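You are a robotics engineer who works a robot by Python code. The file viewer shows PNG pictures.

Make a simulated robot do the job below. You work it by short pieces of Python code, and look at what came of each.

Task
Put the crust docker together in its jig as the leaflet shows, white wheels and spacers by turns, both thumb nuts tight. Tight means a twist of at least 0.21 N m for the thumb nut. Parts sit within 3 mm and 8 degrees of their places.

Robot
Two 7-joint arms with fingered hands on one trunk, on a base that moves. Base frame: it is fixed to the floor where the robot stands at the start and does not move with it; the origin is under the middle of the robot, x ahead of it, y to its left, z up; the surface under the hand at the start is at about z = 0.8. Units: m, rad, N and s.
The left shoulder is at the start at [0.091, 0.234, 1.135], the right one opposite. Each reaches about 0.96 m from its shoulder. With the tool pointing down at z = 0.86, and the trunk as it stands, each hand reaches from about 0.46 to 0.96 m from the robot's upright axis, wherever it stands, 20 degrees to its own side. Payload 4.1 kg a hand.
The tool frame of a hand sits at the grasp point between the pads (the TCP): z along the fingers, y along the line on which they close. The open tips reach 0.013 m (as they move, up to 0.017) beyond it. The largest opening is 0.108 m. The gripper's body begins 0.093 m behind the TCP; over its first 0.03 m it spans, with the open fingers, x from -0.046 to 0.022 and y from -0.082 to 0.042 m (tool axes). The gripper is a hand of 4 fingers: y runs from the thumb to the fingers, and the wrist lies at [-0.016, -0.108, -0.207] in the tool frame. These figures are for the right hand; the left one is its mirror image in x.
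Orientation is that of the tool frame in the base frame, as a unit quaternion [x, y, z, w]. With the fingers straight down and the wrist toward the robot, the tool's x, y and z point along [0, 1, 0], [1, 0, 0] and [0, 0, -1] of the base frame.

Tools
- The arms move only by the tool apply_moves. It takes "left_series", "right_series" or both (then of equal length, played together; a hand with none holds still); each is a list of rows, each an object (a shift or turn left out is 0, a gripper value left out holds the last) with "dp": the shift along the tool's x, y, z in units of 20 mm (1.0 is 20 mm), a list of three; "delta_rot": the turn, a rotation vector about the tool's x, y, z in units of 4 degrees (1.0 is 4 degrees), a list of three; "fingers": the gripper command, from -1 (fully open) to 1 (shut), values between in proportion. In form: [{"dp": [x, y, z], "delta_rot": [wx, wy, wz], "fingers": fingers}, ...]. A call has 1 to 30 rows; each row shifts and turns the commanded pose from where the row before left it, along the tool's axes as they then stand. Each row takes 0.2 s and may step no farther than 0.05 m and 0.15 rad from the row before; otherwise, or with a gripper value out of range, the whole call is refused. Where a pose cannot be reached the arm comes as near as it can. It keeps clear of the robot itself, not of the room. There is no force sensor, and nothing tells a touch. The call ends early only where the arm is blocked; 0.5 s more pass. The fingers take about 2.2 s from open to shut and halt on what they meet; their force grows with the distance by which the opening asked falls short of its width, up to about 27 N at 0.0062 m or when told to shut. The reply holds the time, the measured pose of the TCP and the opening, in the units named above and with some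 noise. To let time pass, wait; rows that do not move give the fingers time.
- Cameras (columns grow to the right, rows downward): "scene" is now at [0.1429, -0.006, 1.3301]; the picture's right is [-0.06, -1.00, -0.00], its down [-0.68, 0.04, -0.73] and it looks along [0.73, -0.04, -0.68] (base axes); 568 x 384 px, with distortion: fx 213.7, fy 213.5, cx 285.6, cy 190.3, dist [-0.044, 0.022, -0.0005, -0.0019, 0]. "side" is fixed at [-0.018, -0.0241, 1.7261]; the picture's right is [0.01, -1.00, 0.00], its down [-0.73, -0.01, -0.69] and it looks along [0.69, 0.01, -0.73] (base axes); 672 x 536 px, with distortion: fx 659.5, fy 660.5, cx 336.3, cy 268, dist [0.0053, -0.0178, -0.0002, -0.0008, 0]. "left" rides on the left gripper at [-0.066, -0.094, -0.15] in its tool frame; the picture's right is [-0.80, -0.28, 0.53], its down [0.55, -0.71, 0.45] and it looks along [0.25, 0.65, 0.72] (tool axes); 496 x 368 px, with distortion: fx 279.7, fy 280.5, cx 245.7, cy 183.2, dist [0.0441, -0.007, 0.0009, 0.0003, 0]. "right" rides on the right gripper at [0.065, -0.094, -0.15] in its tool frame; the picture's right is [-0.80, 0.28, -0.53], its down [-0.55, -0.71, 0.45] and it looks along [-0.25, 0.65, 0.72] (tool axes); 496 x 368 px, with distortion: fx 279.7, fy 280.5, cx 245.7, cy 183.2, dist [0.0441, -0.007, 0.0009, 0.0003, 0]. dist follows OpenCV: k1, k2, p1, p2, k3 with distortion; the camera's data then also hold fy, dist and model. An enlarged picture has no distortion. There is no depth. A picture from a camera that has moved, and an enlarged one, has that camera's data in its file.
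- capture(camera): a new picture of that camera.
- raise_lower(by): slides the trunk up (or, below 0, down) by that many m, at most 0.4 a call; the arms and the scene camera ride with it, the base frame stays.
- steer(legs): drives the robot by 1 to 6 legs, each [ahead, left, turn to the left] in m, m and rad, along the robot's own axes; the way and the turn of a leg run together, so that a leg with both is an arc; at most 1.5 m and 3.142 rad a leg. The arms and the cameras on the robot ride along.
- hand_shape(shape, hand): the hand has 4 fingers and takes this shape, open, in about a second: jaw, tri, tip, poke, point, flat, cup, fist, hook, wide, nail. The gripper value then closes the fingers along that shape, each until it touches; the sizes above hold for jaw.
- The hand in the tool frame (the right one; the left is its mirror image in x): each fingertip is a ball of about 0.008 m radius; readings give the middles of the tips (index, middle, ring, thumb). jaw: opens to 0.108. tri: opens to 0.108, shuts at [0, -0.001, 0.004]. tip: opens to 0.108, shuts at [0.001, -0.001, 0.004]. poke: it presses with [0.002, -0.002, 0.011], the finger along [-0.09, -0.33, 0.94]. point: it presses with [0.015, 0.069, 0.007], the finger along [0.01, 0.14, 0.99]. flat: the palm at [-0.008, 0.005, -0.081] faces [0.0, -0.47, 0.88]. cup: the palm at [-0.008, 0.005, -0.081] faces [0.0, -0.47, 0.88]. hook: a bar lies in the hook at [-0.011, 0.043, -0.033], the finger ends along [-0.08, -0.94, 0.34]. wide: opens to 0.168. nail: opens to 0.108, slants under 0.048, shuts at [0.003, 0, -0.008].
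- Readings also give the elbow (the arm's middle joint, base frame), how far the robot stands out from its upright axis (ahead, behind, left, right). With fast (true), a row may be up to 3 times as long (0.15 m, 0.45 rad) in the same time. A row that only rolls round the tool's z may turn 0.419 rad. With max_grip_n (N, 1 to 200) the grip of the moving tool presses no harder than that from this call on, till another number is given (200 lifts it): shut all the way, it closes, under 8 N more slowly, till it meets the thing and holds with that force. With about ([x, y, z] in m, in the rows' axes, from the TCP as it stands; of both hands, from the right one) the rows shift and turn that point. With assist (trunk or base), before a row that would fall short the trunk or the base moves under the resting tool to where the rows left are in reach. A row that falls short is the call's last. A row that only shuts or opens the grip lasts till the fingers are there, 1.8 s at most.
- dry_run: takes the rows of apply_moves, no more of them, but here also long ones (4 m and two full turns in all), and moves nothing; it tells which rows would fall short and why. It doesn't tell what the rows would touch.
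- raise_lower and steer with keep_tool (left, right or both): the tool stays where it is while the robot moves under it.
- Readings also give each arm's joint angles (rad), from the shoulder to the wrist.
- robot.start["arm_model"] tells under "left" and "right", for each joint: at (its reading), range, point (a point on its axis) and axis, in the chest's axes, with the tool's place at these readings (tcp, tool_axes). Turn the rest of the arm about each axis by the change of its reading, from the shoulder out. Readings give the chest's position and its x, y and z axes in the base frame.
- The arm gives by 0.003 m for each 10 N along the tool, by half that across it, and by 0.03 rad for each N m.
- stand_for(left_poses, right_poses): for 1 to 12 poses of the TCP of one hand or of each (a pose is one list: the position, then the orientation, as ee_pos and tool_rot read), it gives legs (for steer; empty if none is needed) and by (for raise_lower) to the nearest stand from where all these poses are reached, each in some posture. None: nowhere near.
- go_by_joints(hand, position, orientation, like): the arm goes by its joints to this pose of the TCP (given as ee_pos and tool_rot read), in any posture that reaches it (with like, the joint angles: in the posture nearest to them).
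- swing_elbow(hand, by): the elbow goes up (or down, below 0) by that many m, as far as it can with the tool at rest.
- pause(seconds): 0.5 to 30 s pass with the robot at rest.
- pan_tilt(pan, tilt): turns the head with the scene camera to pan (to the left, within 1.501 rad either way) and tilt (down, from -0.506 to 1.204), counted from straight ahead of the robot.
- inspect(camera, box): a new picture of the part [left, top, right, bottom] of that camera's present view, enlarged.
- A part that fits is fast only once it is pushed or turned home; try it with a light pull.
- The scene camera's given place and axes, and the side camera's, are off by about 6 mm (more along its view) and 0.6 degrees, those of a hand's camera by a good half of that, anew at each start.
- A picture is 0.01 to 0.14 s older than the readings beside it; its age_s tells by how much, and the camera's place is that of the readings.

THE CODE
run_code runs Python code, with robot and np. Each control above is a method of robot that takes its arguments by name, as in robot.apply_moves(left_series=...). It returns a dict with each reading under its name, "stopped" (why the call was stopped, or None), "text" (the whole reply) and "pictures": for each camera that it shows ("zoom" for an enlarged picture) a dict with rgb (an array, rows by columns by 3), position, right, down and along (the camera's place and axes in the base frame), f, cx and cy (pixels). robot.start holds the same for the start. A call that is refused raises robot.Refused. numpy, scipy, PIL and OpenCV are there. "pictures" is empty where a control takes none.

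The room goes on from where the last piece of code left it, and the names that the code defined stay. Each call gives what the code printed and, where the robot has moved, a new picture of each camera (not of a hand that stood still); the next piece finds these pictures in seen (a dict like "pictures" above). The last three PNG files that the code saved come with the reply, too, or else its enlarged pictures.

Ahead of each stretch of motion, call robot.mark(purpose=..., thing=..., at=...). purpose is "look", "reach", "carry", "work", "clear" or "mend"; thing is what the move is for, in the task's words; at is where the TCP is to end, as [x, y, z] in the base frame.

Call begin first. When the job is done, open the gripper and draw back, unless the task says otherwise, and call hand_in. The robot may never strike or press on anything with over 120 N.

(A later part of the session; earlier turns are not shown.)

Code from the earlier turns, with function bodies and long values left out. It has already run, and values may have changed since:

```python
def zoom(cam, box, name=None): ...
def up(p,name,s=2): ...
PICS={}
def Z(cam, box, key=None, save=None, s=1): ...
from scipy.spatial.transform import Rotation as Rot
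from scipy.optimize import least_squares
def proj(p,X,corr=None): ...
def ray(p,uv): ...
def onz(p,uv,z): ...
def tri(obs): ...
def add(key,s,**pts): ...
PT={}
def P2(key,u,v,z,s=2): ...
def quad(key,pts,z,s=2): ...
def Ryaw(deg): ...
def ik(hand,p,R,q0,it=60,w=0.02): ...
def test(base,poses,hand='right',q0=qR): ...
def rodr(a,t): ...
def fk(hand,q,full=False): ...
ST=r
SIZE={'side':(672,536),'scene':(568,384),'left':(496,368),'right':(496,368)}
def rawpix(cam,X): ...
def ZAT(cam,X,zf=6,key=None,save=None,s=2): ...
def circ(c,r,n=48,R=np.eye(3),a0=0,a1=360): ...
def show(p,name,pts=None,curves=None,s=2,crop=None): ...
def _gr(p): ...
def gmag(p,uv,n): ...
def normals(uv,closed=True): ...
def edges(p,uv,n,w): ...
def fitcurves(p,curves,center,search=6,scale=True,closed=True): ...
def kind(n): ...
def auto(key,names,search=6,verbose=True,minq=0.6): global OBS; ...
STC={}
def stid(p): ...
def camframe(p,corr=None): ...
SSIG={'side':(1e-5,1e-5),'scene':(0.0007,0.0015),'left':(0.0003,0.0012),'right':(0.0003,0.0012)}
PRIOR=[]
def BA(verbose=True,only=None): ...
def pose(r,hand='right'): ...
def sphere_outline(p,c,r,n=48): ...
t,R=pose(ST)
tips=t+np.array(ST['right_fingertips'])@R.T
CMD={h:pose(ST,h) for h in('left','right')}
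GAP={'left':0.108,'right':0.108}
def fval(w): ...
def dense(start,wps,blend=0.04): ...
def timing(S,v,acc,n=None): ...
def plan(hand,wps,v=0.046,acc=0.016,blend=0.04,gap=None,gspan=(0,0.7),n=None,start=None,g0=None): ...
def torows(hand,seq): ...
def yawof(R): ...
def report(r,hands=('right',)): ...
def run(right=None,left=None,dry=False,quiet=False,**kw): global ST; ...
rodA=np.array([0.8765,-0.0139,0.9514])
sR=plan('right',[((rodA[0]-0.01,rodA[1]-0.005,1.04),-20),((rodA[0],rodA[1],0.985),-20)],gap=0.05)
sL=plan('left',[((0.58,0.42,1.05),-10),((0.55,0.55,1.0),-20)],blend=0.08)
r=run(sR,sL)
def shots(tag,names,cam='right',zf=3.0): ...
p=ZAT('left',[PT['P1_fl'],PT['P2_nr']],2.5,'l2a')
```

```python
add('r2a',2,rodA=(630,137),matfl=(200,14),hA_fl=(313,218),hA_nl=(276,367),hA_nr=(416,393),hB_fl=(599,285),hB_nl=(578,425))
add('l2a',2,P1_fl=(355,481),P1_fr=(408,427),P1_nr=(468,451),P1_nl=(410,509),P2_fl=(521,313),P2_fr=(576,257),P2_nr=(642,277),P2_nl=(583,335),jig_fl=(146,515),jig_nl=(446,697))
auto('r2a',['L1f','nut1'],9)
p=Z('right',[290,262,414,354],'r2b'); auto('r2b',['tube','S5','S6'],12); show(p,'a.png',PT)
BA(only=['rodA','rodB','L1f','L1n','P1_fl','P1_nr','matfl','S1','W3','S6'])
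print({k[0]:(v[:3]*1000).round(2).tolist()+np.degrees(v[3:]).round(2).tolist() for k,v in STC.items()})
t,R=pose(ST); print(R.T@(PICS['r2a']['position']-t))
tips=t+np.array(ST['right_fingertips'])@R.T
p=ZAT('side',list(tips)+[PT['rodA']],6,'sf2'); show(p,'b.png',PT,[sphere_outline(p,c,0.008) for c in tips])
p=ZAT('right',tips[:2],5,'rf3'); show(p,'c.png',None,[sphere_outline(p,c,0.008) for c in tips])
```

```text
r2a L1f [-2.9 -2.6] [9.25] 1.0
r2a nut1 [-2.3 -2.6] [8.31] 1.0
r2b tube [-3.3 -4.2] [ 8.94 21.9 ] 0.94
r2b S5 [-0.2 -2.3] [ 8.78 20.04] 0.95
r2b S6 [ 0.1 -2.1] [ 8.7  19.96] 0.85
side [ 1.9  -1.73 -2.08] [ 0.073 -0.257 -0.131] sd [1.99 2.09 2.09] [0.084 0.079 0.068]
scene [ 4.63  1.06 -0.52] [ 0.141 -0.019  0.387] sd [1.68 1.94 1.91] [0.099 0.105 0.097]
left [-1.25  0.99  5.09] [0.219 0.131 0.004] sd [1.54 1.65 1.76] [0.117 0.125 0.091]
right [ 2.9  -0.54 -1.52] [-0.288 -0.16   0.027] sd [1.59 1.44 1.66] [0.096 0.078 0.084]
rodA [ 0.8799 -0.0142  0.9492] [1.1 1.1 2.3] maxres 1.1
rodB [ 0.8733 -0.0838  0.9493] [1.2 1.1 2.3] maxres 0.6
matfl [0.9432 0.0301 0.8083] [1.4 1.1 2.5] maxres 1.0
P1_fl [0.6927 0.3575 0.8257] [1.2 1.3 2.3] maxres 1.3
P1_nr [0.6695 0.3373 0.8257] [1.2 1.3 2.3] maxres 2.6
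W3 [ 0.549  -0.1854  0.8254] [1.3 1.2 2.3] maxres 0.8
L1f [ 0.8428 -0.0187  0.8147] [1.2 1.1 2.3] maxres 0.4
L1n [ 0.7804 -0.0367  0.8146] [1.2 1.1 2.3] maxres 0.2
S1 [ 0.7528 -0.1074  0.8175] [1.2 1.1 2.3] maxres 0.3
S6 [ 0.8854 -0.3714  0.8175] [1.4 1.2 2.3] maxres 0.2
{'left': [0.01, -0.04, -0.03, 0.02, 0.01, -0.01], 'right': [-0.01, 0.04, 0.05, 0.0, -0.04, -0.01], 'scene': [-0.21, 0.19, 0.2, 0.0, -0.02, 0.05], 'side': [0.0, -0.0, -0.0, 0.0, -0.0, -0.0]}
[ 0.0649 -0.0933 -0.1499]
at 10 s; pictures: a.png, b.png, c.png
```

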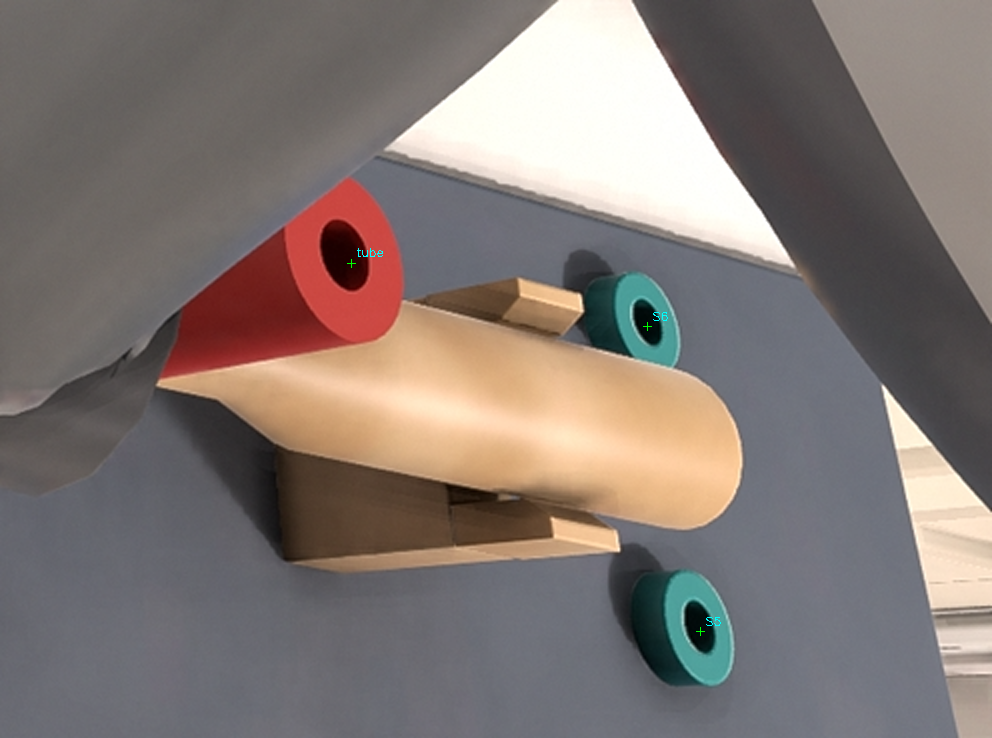

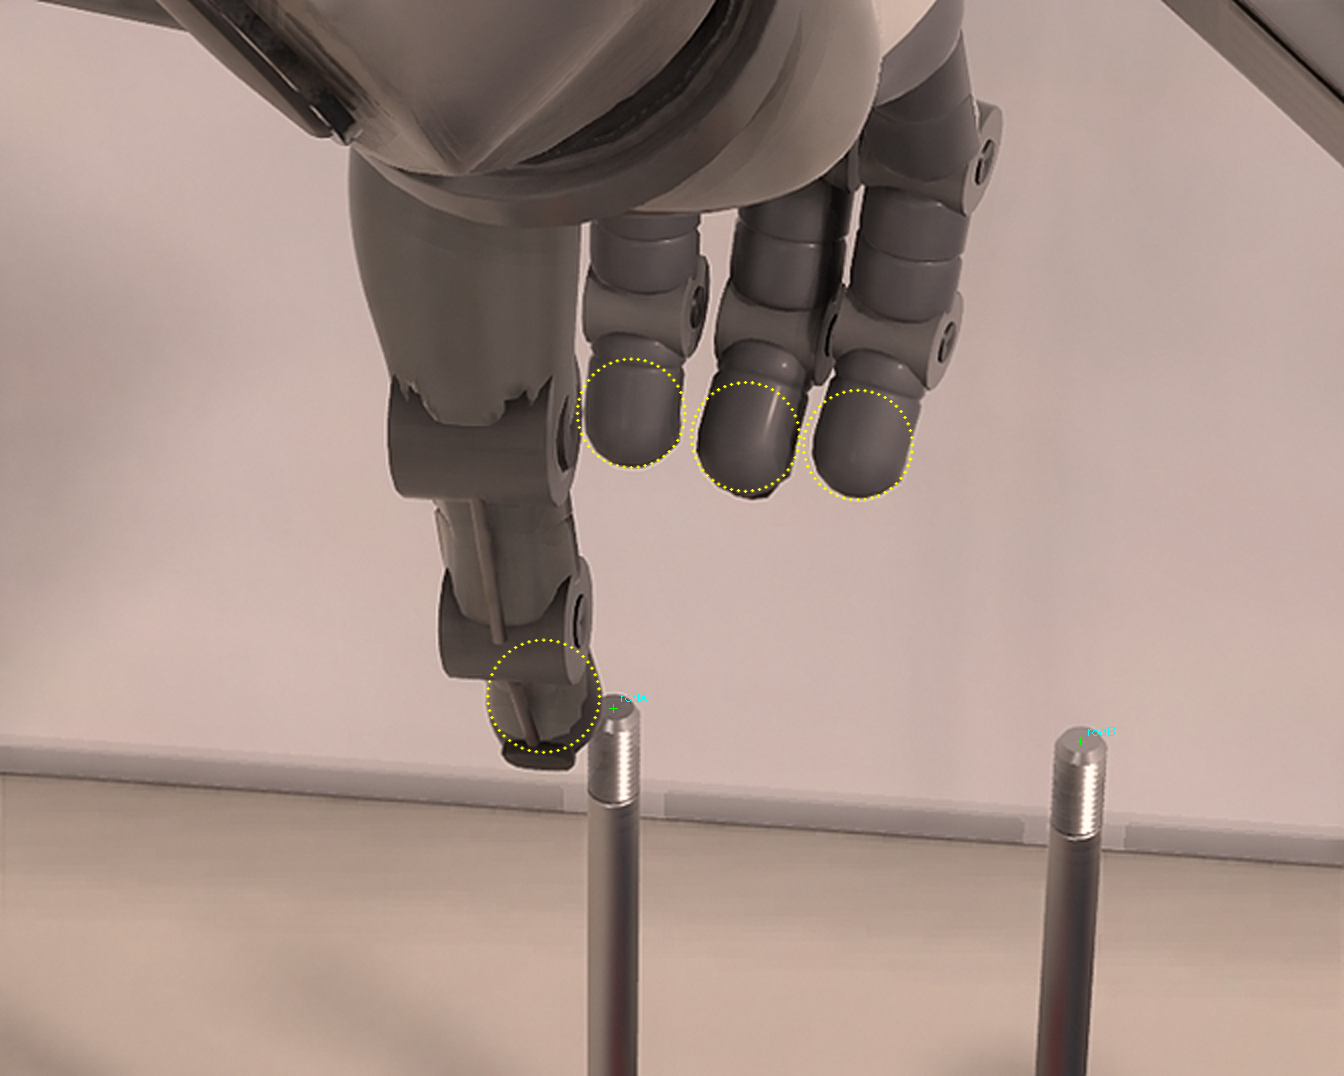

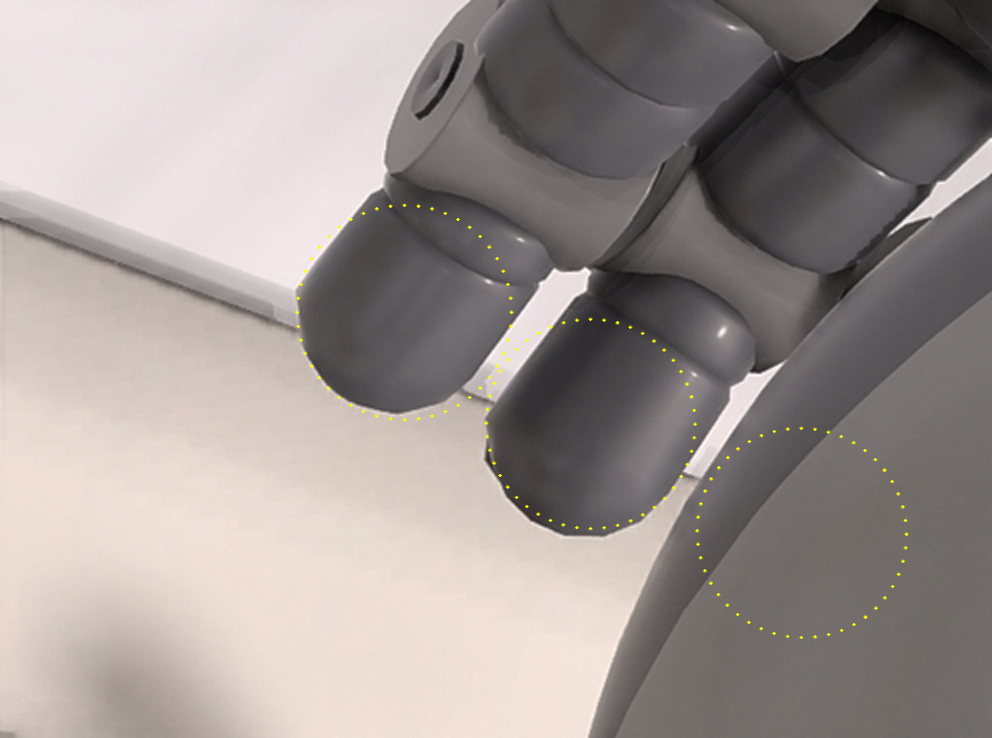

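```python
print(robot.start['pictures']['right']['position'],robot.start['pictures']['right']['along'],PICS['r0a']['position'],PICS['r0a']['along'],PICS['r1a']['position'],PICS['r2a']['position'])
for i,n in enumerate(['f2_i','f2_m']):
    PT[n]=tips[i].copy()
    for ax in range(3): PRIOR.append((n,ax,tips[i][ax],0.0006))
add('sf2',2,f2_i=(633,414),f2_m=(748,441))
add('rf3',2,f2_i=(402,309),f2_m=(592,430))
BA(only=['rodA','rodB','L1f','L1n','P1_fl','P1_nr','matfl','S1','W3','S6','f2_i','f2_m']); print(tips)
MR=[]
for r_,pk in ((robot.start,robot.start['pictures']['right']),(ST,PICS['r2a'])):
    t,R=pose(r_); Rc=np.array([pk['right'],pk['down'],pk['along']]).T; MR.append(R.T@Rc); print(R.T@Rc)
print(ST.keys()); print({k:v for k,v in ST['pictures']['right'].items() if k!='rgb'} if ST['pictures'] else None)
```

```text
[ 0.5154 -0.2231  1.2323] [ 0.6473 -0.2477 -0.7209] [ 0.5159 -0.2228  1.2322] [ 0.6464 -0.2475 -0.7218] [ 0.6186 -0.1053  1.2326] [0.8086 0.0804 1.1365]
side [ 1.72 -1.86 -2.52] [ 0.082 -0.263 -0.134] sd [1.71 1.62 1.54] [0.078 0.079 0.067]
scene [ 4.4   0.79 -0.92] [ 0.152 -0.025  0.381] sd [1.37 1.26 1.24] [0.095 0.104 0.096]
left [-1.68  1.01  4.68] [0.225 0.124 0.003] sd [1.   1.01 0.91] [0.116 0.123 0.088]
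right [ 2.9  -0.74 -2.07] [-0.271 -0.155  0.028] sd [0.56 0.62 0.77] [0.089 0.069 0.083]
rodA [ 0.8798 -0.0139  0.9498] [0.6 0.5 0.6] maxres 1.1
rodB [ 0.8732 -0.0834  0.9499] [0.7 0.5 0.7] maxres 0.6
matfl [0.943  0.0304 0.809 ] [0.9 0.5 1. ] maxres 1.0
P1_fl [0.6926 0.3578 0.8263] [0.8 0.8 0.9] maxres 1.3
P1_nr [0.6694 0.3376 0.8263] [0.8 0.8 0.9] maxres 2.6
W3 [ 0.549  -0.1851  0.8259] [0.7 0.7 0.8] maxres 0.8
L1f [ 0.8427 -0.0184  0.8153] [0.6 0.5 0.7] maxres 0.4
L1n [ 0.7803 -0.0364  0.8152] [0.6 0.5 0.7] maxres 0.2
S1 [ 0.7527 -0.1071  0.818 ] [0.6 0.5 0.7] maxres 0.3
S6 [ 0.8854 -0.371   0.8181] [0.9 0.7 0.7] maxres 0.2
f2_i [ 0.9079 -0.0162  0.9832] [0.4 0.4 0.5] maxres 0.4
f2_m [ 0.9024 -0.0336  0.9828] [0.4 0.4 0.5] maxres 0.3
[[ 0.9075 -0.0163  0.9832]
 [ 0.9028 -0.0334  0.9828]
 [ 0.8959 -0.0499  0.987 ]
 [ 0.8427 -0.0046  0.9838]]
[[-0.7997 -0.5474 -0.2467]
 [ 0.2837 -0.7066  0.6483]
 [-0.5292  0.4485  0.7203]]
[[-0.7984 -0.5473 -0.2511]
 [ 0.2813 -0.7077  0.648 ]
 [-0.5323  0.4467  0.7191]]
dict_keys(['stopped', 'text', 'clock', 'left_ee_pos', 'left_tool_rot', 'left_finger_gap', 'left_shape', 'left_fingertips', 'left_joint angles', 'left_elbow', 'right_ee_pos', 'right_tool_rot', 'right_finger_gap', 'right_shape', 'right_fingertips', 'right_joint angles', 'right_elbow', "left joints allow a turn about the tool's z of", "right joints allow a turn about the tool's z of", 'trunk travel left (down, up)', 'robot x, y, heading', 'stands out', 'chest position', 'chest axes', 'head pan, tilt', 'pictures'])
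None
at 10 s; pictures: none, as the robot has not moved
```

```python
def bias(h='right'): return pose(ST,h)[0]-CMD[h][0]
Rg=Ryaw(-20); g=np.array([*PT['rodA'][:2],0.905])-Rg@np.array([-0.0007,0.002,0]); b=bias()
r=run(plan('right',[(g-b+[0,0,0.06],-20),(g-b,-20)],gap=0.024,v=0.03,gspan=(0,1)))
print('target',g,'now',pose(r)[0]-g, r['right_fingertips'], r["right joints allow a turn about the tool's z of"])
p=ZAT('right',[g,PT['hA_nl']],2.5,'r3a'); show(p,'a.png',PT)
p=ZAT('side',[g,PT['hA_nl']],6,'s3a'); show(p,'b.png',PT)
```

```text
right t 11.0 pos [ 0.879  -0.0125  0.904 ] err mm [-1.4  1.2  0.8] rot err [ 0.    0.   -0.04] yaw -20.0 gap 0.0273 q [1.265, 0.661, -0.859, 1.234, -2.438, 1.548, -2.004] 
target [ 0.8782 -0.0125  0.905 ] now [ 0.0008  0.     -0.001 ] [[0.0076, 0.0198, 0.0041], [-0.0106, 0.02, 0.0042], [-0.0276, 0.0214, 0.0006], [-0.0009, -0.0219, 0.0029]] [1.222, -0.873]
at 11 s; pictures: scene, right, side, a.png, b.png
```

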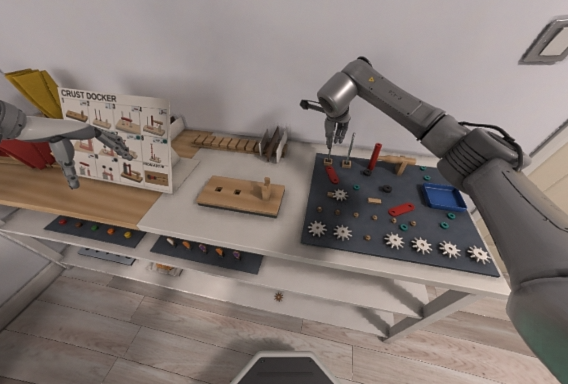

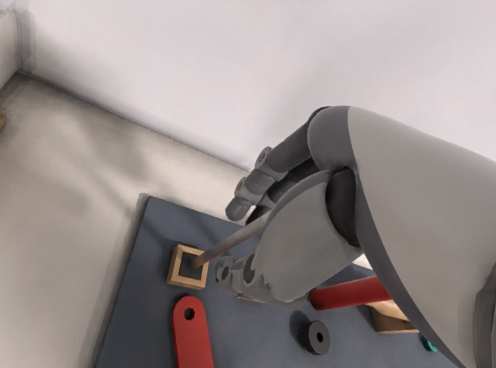

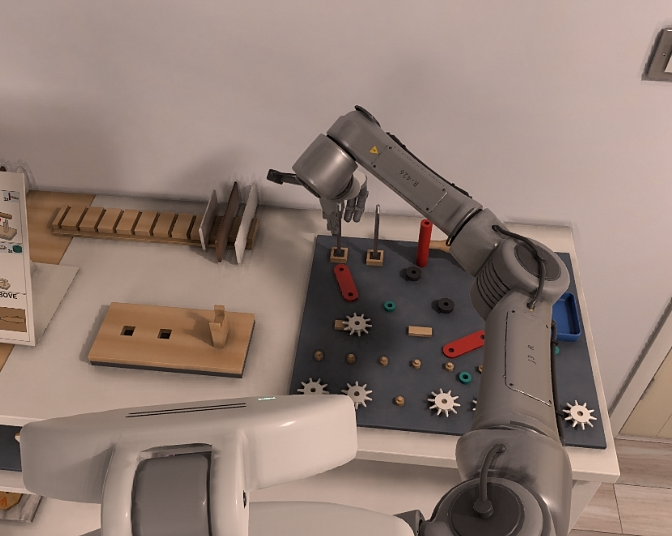

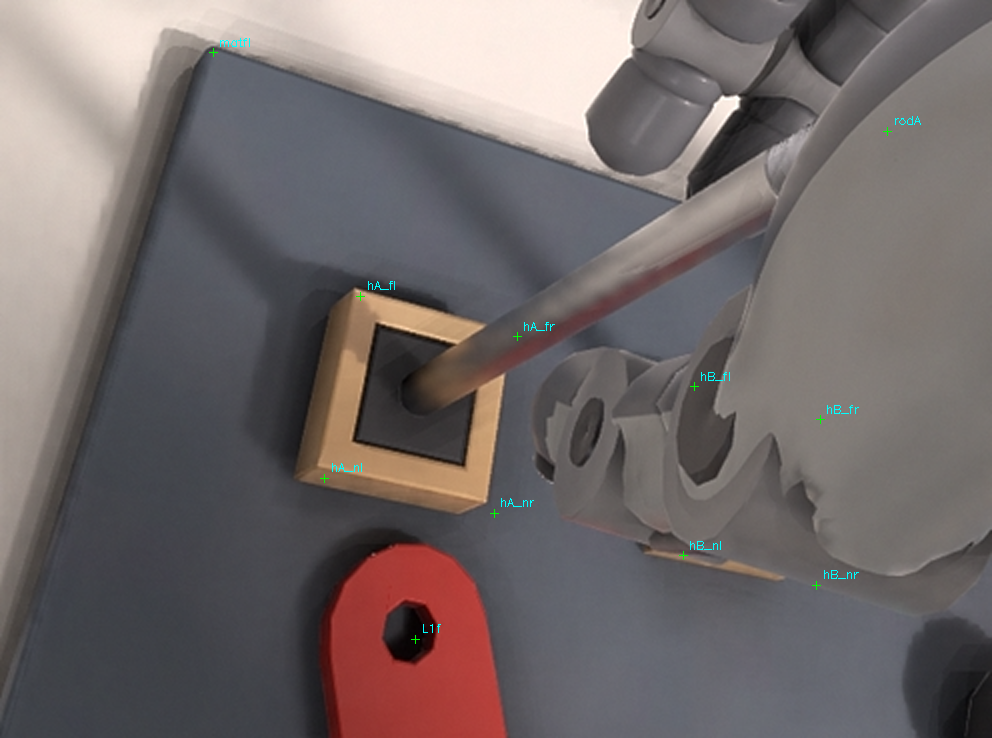

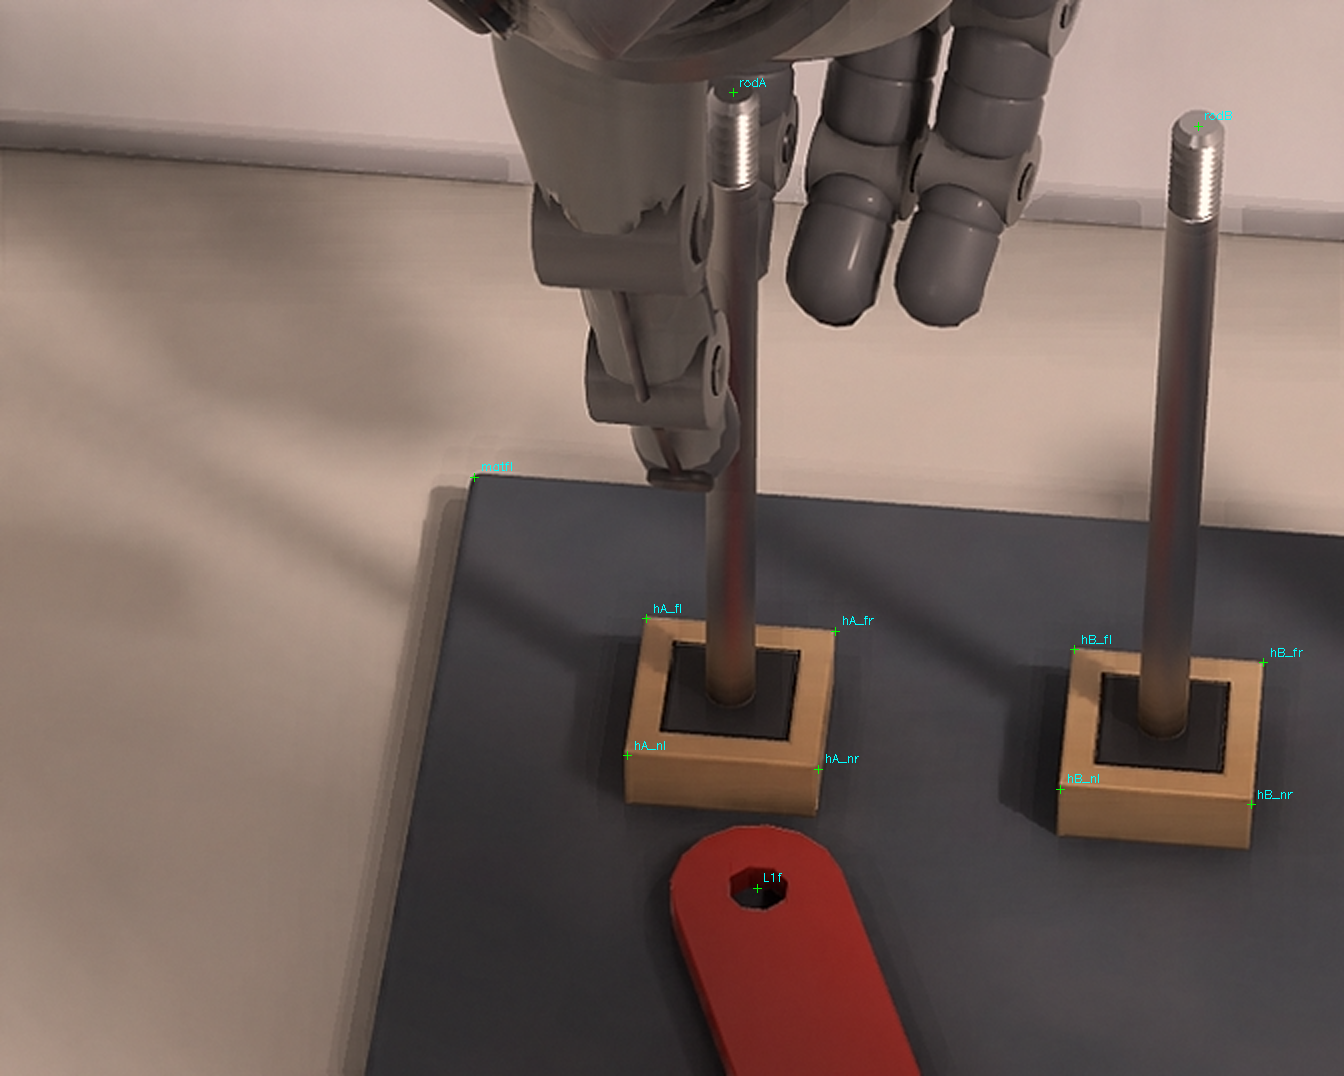

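```python
add('r3a',2,matfl=(210,44),hA_fl=(356,288),hA_nl=(319,465),hA_nr=(487,501))
auto('r3a',['L1f'],9)
p=Z('right',[270,268,394,360],'r3b'); auto('r3b',['nut1','tube','S5','S6'],12); show(p,'a.png',PT)
BA(only=['rodA','rodB','L1f','L1n','P1_fl','P1_nr','matfl','S1','W3','S6','f2_i','f2_m'])
for k,v in STC.items(): print(k[0],k[1:4],(v[:3]*1000).round(2),np.degrees(v[3:]).round(2))
t,R=pose(ST); print(R.T@(PICS['r3a']['position']-t)); print('rod in tool',R.T@(PT['rodA']-t))
```

```text
r3a L1f [-2.8 -3.9] [9.28] 1.0
r3b nut1 [-5.7 -6.5] [8.43] 1.0
side [ 1.86 -1.09 -3.76] [ 0.114 -0.265 -0.145] sd [1.66 1.56 1.43] [0.075 0.076 0.066]
scene [ 4.39  1.34 -1.59] [ 0.176 -0.042  0.37 ] sd [1.35 1.24 1.2 ] [0.094 0.103 0.095]
left [-1.38  1.31  4.4 ] [ 0.228  0.072 -0.009] sd [0.99 1.   0.9 ] [0.114 0.121 0.088]
right [ 3.08 -0.25 -2.26] [-0.235 -0.118  0.025] sd [0.54 0.57 0.73] [0.087 0.066 0.078]
rodA [ 0.88   -0.014   0.9496] [0.6 0.5 0.6] maxres 1.0
rodB [ 0.8735 -0.0836  0.9497] [0.7 0.5 0.7] maxres 0.6
matfl [0.9437 0.0303 0.8085] [0.8 0.5 1. ] maxres 1.1
P1_fl [0.6924 0.3581 0.826 ] [0.8 0.8 0.9] maxres 1.3
P1_nr [0.6692 0.3379 0.826 ] [0.8 0.7 0.9] maxres 2.6
W3 [ 0.5489 -0.1855  0.8254] [0.7 0.6 0.7] maxres 0.8
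L1f [ 0.843  -0.0185  0.8148] [0.5 0.5 0.6] maxres 0.4
L1n [ 0.7806 -0.0365  0.8147] [0.6 0.5 0.6] maxres 0.2
S1 [ 0.753  -0.1073  0.8175] [0.6 0.5 0.7] maxres 0.3
S6 [ 0.886  -0.3717  0.8175] [0.8 0.7 0.7] maxres 0.2
f2_i [ 0.908  -0.0163  0.9832] [0.4 0.4 0.5] maxres 0.5
f2_m [ 0.9025 -0.0336  0.9828] [0.4 0.4 0.5] maxres 0.3
left (np.float64(0.5632), np.float64(0.0857), np.float64(1.1997)) [0.04 0.05 0.03] [-0.03  0.   -0.01]
left (np.float64(0.6287), np.float64(0.2072), np.float64(1.1984)) [-0.1  -0.06  0.05] [ 0.04 -0.02  0.01]
right (np.float64(0.5159), np.float64(-0.2228), np.float64(1.2322)) [ 0.08 -0.03 -0.01] [-0.01  0.05 -0.01]
right (np.float64(0.6186), np.float64(-0.1053), np.float64(1.2326)) [-0.16 -0.09  0.  ] [ 0.   -0.03  0.03]
scene (np.float64(0.1314), np.float64(0.0536), np.float64(1.3439)) [ 0.21 -0.21 -0.22] [ 0.01  0.01 -0.04]
scene (np.float64(0.2191), np.float64(0.0717), np.float64(1.3264)) [-0.15  0.23  0.2 ] [-0.   -0.01  0.05]
side (np.float64(-0.018), np.float64(-0.0241), np.float64(1.7261)) [ 0. -0. -0.] [ 0. -0. -0.]
left (np.float64(0.4393), np.float64(0.5215), np.float64(1.1522)) [ 0.05  0.02 -0.04] [-0.    0.02  0.  ]
right (np.float64(0.8086), np.float64(0.0804), np.float64(1.1365)) [-0.13 -0.15  0.1 ] [ 0.07 -0.08  0.03]
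right (np.float64(0.8135), np.float64(0.0807), np.float64(1.0533)) [ 0.23  0.27 -0.11] [-0.07  0.06 -0.05]
[ 0.0651 -0.0935 -0.1493]
rod in tool [-0.001   0.0015 -0.0456]
at 11 s; pictures: a.png
```

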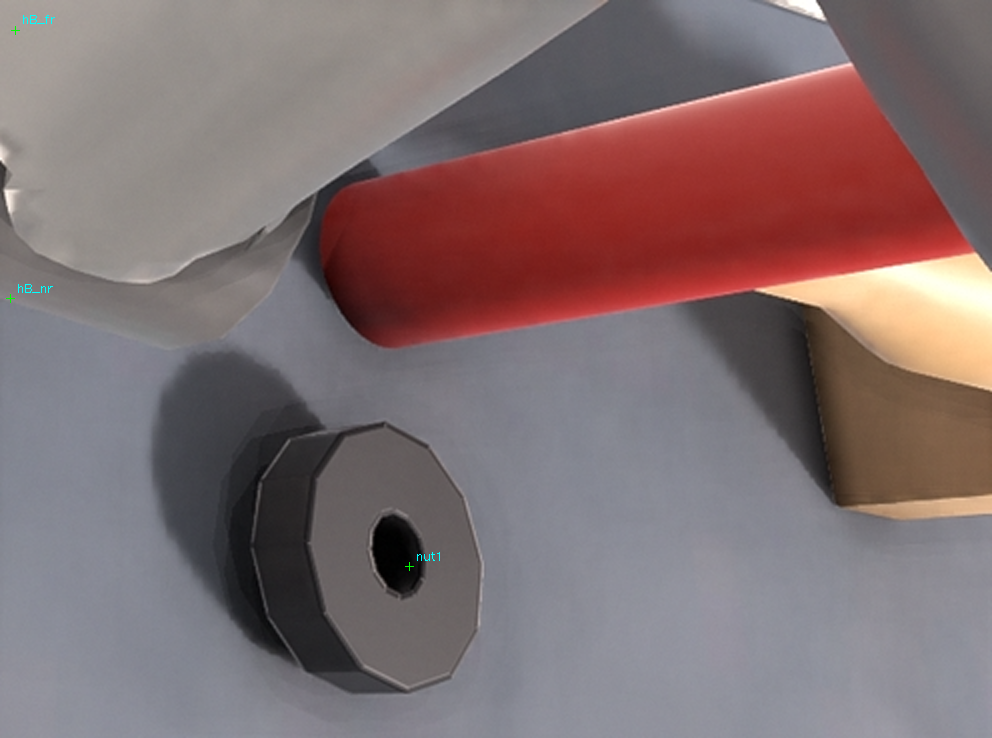

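```python
SSIG['right']=SSIG['left']=(0.0004,0.0015)
def grip(w,hand='right',n=1,**kw):
    p,R=CMD[hand]; r=run(**{hand:[(p,R,w)]*n},**kw); print(r[hand+'_fingertips']); return r
r=grip(0.0)
p=ZAT('right',[g,PT['hA_nl']],2.5,'r4a'); show(p,'a.png',PT)
p=ZAT('side',[g,PT['hA_nl']],6,'s4a'); show(p,'b.png',PT)
```

```text
right t 12.5 pos [ 0.8791 -0.0125  0.9038] err mm [-1.3  1.2  0.6] rot err [-0.09 -0.07  0.05] yaw -20.0 gap 0.0 q [1.265, 0.661, -0.859, 1.234, -2.438, 1.548, -2.005] 
[[0.0081, 0.0046, 0.0024], [-0.0096, 0.0034, 0.0025], [-0.0275, 0.0021, 0.0001], [0.0019, -0.001, -0.0003]]
at 12 s; pictures: scene, right, side, a.png, b.png
```

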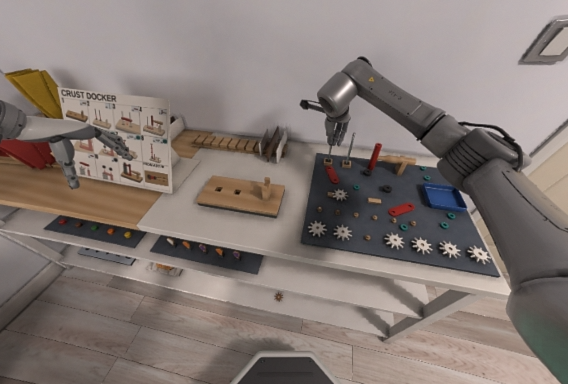

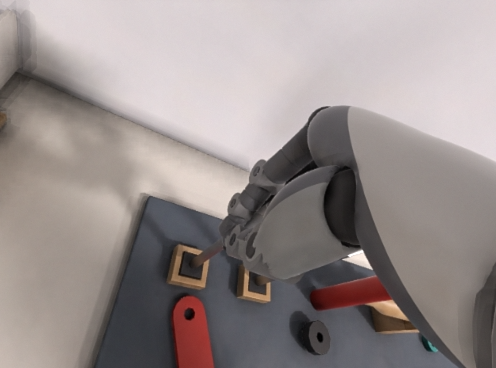

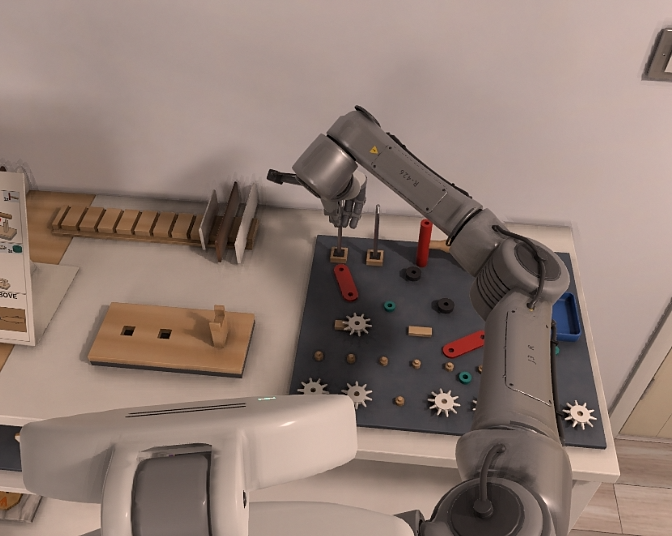

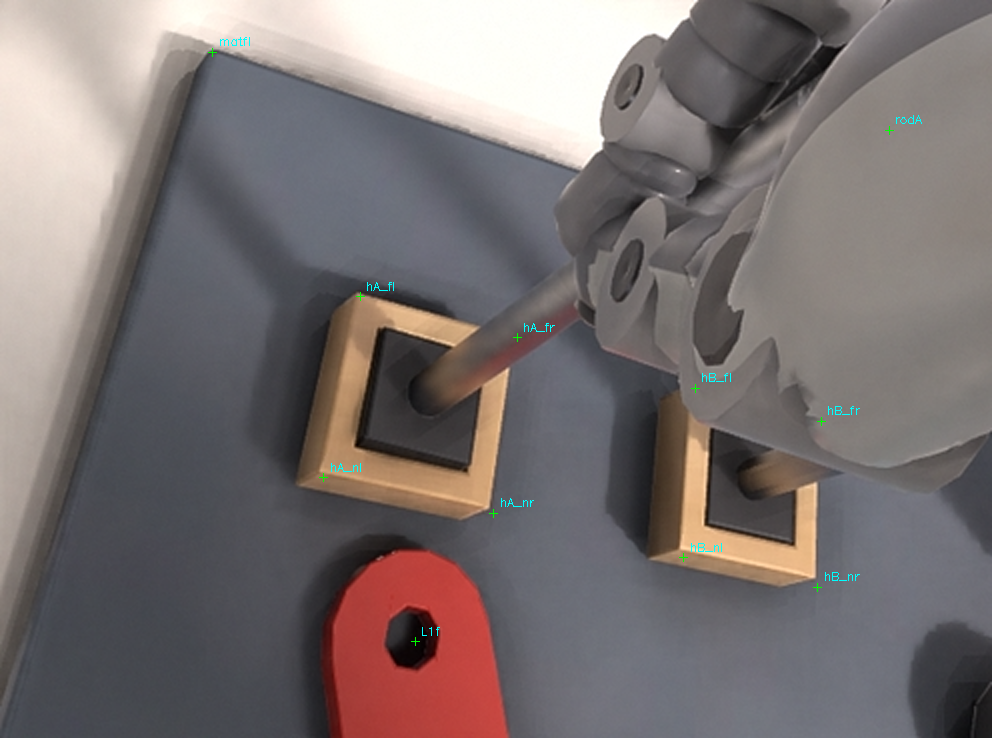

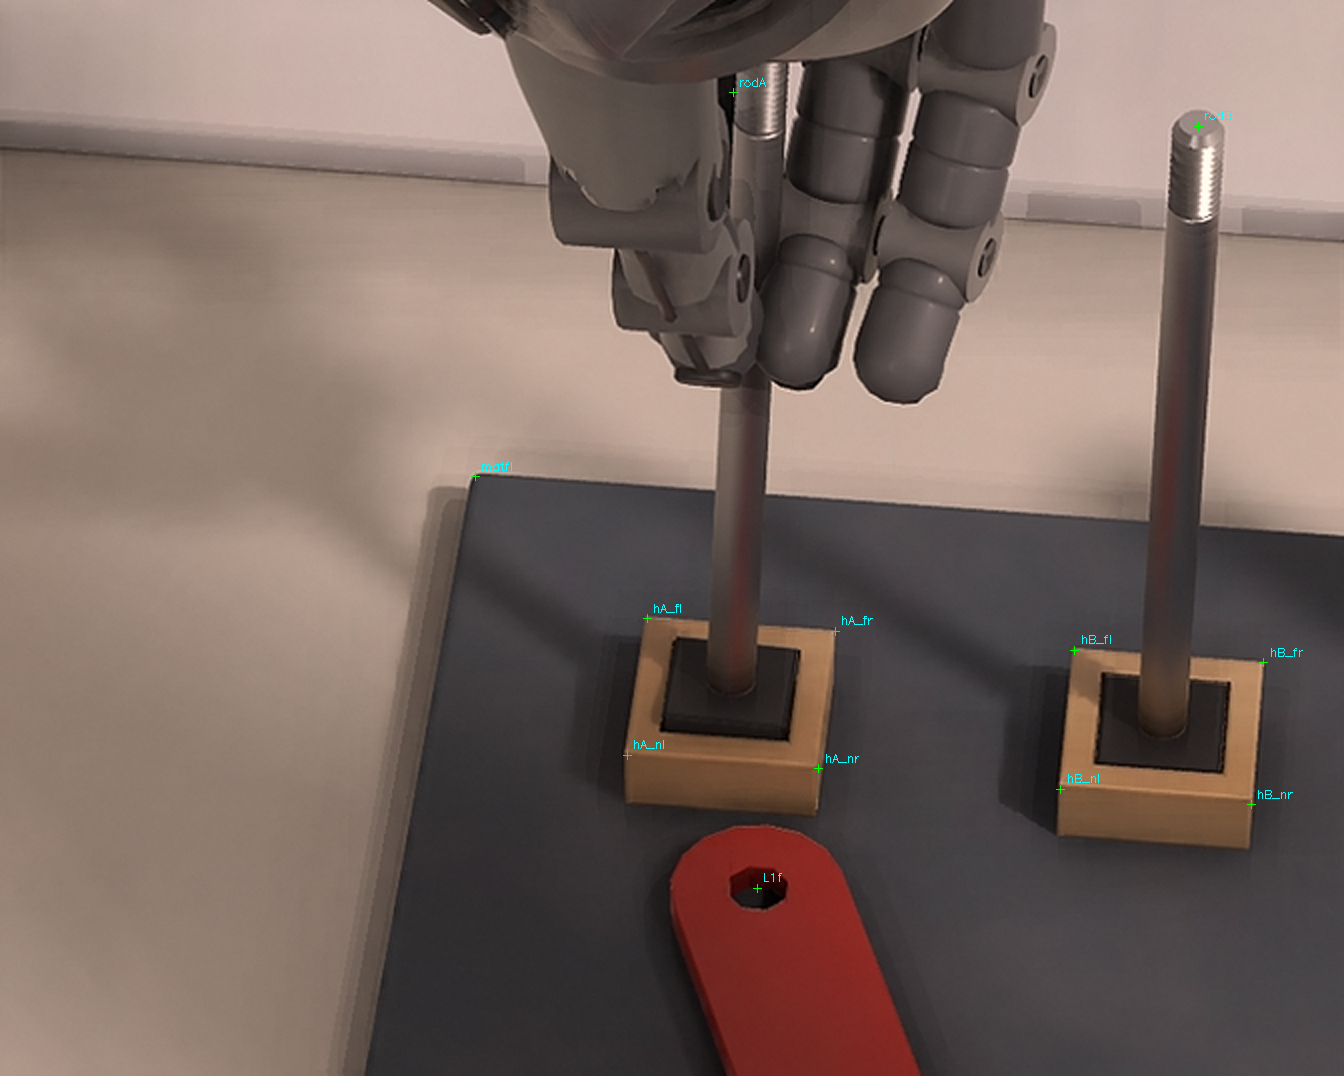

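```python
t,R=pose(ST); tips=t+np.array(ST['right_fingertips'])@R.T
p=ZAT('right',[t+[0,0,0.008]],5,'r4b'); show(p,'a.png',None,[sphere_outline(p,c,0.008) for c in tips])
p=ZAT('scene',[t],8,'c4b'); show(p,'b.png',None,[sphere_outline(p,c,0.008) for c in tips])
p=ZAT('side',[t],10,'s4b'); show(p,'c.png',None,[sphere_outline(p,c,0.008) for c in tips])
```

```text
at 12 s; pictures: a.png, b.png, c.png
```

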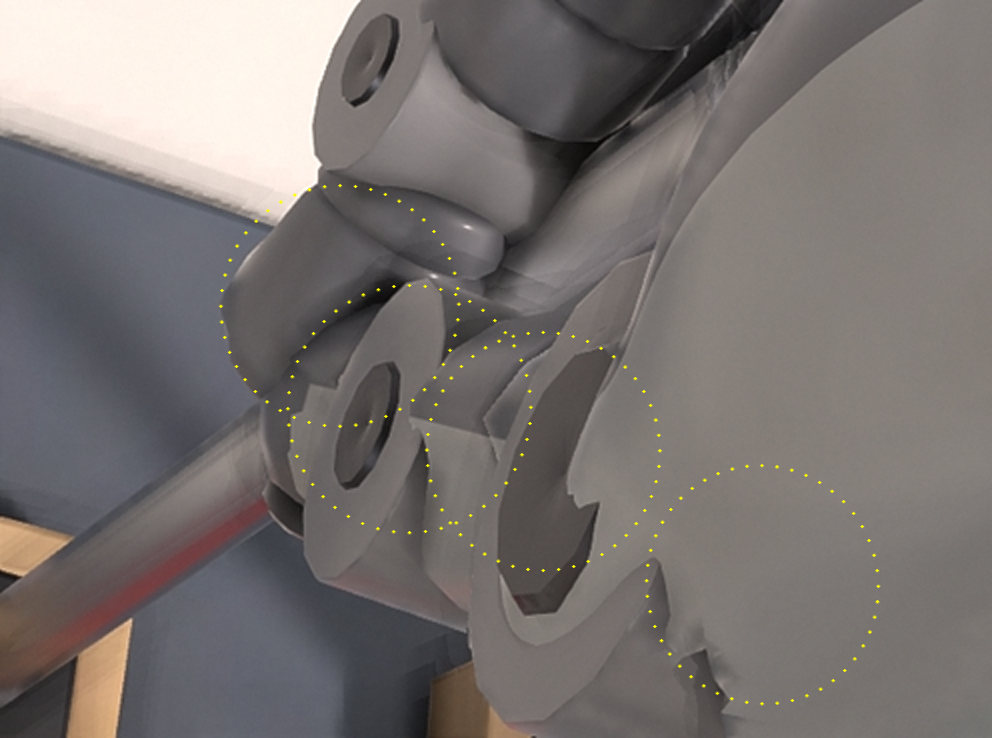

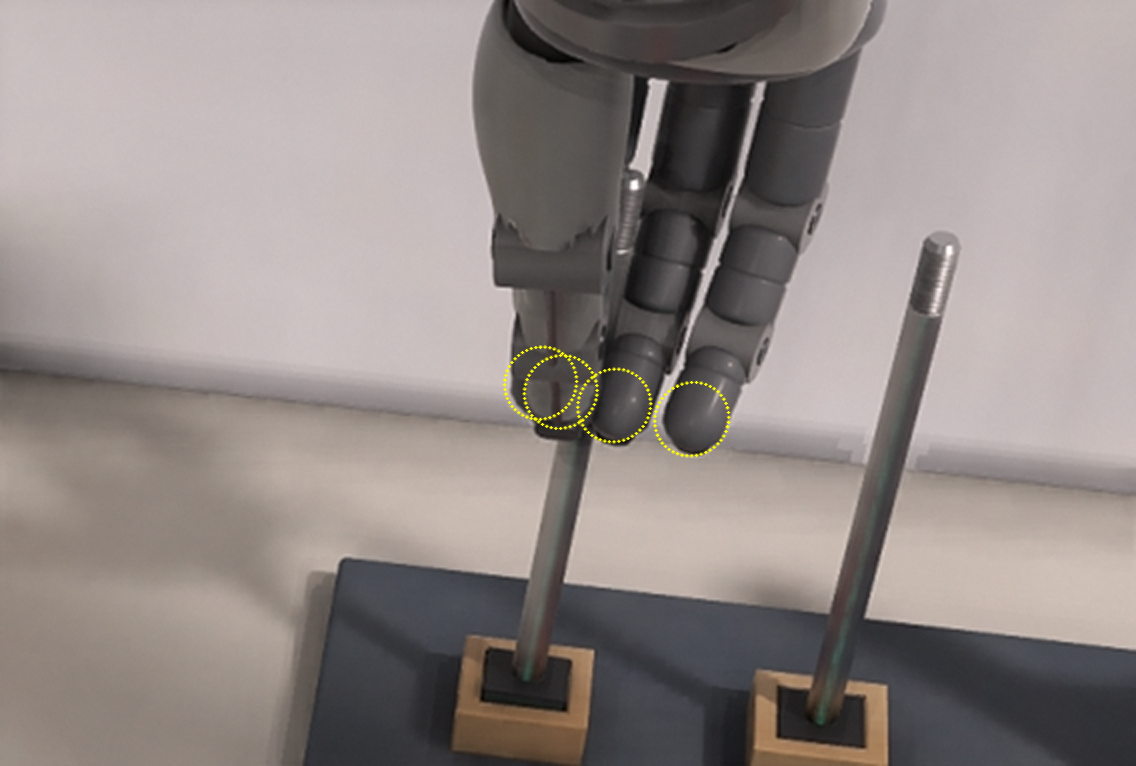

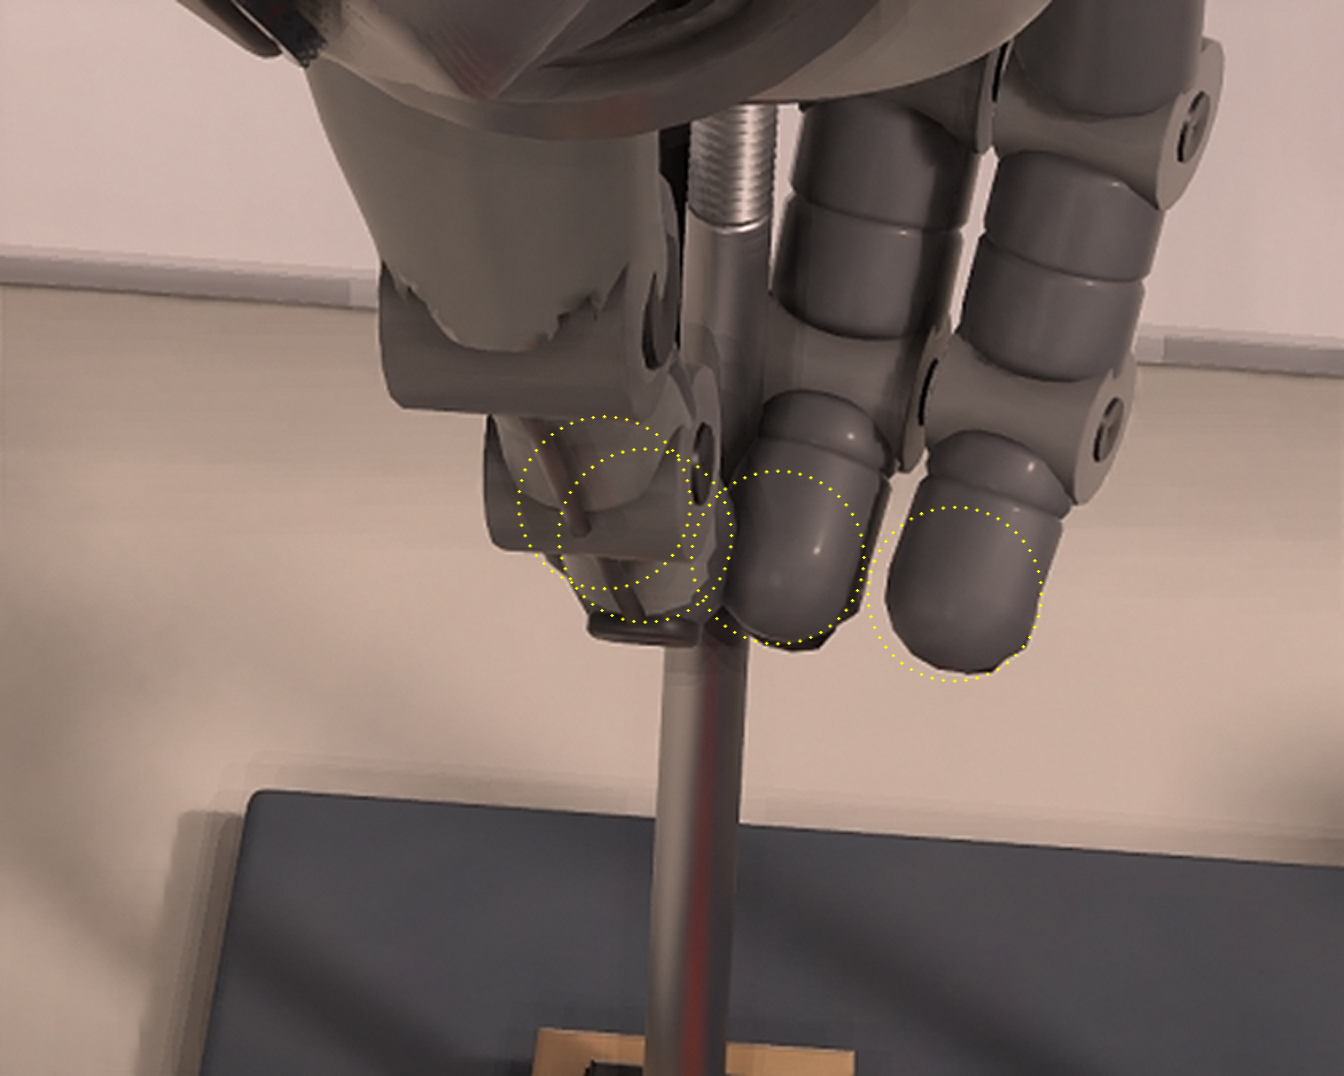

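```python
def cyl_edges(p,a,b,r,ts):
    o,_=camframe(p); d=b-a; out=[]
    for sgn in(1,-1):
        C=a+np.outer(ts,d); n=np.cross(d,C-o); n/=np.linalg.norm(n,axis=1)[:,None]; out.append(C+sgn*r*n)
    return out
def fitcyl(items,a,b,r=0.004,ws=(8,4,2,1.5),verbose=True):
    # items: (pic, t0, t1); a,b: axis points at fixed heights
    a=np.array(a,float);b=np.array(b,float)
    for w in ws:
        data=[]
        for p,t0,t1 in items:
            ts=np.linspace(t0,t1,30)
            for j,E in enumerate(cyl_edges(p,a,b,r,ts)):
                uv=proj(p,E); n=normals(uv,False); t,gm=edges(p,uv,n,w); data.append((p,ts,j,uv+t[:,None]*n,n,np.minimum(gm/(np.median(gm)+1e-6),1)))
        def f(x):
            A=a+[x[0],x[1],0];B=b+[x[2],x[3],0]
            return np.concatenate([((proj(p,cyl_edges(p,A,B,r,ts)[j])-q)*n).sum(1)*wt for p,ts,j,q,n,wt in data]+[x/0.02])
        s=least_squares(f,np.zeros(4),loss='cauchy',f_scale=0.7,x_scale=1e-3); a=a+[s.x[0],s.x[1],0]; b=b+[s.x[2],s.x[3],0]
    if verbose: print('axis',a,b,'tilt deg',np.degrees((b-a)[:2]/(b-a)[2]).round(2),'med res',np.median(np.abs(s.fun)).round(2))
    return a,b
a,b=fitcyl([(PICS['r4a'],0.05,0.55),(PICS['s4a'],0.05,0.5),(PICS['c4b'],0.05,0.5)],(0.8805,-0.0138,0.8245),(0.8895,-0.0175,0.9345))
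for k,nm in(('r4a','a.png'),('s4a','b.png')): show(PICS[k],nm,None,cyl_edges(PICS[k],a,b,0.004,np.linspace(0,1.15,40)))
t,R=pose(ST); print(R.T@(a-t),R.T@(b-t), R.T@(a+(b-a)*(0.9018-a[2])/(b[2]-a[2])-t))
```

```text
axis [ 0.8815 -0.0138  0.8245] [ 0.8903 -0.0181  0.9345] tilt deg [ 4.57 -2.24] med res 0.23
[-0.0003  0.0026  0.0793] [-0.0015  0.0125 -0.0307] [-0.0011  0.0096  0.002 ]
at 12 s; pictures: a.png, b.png
```

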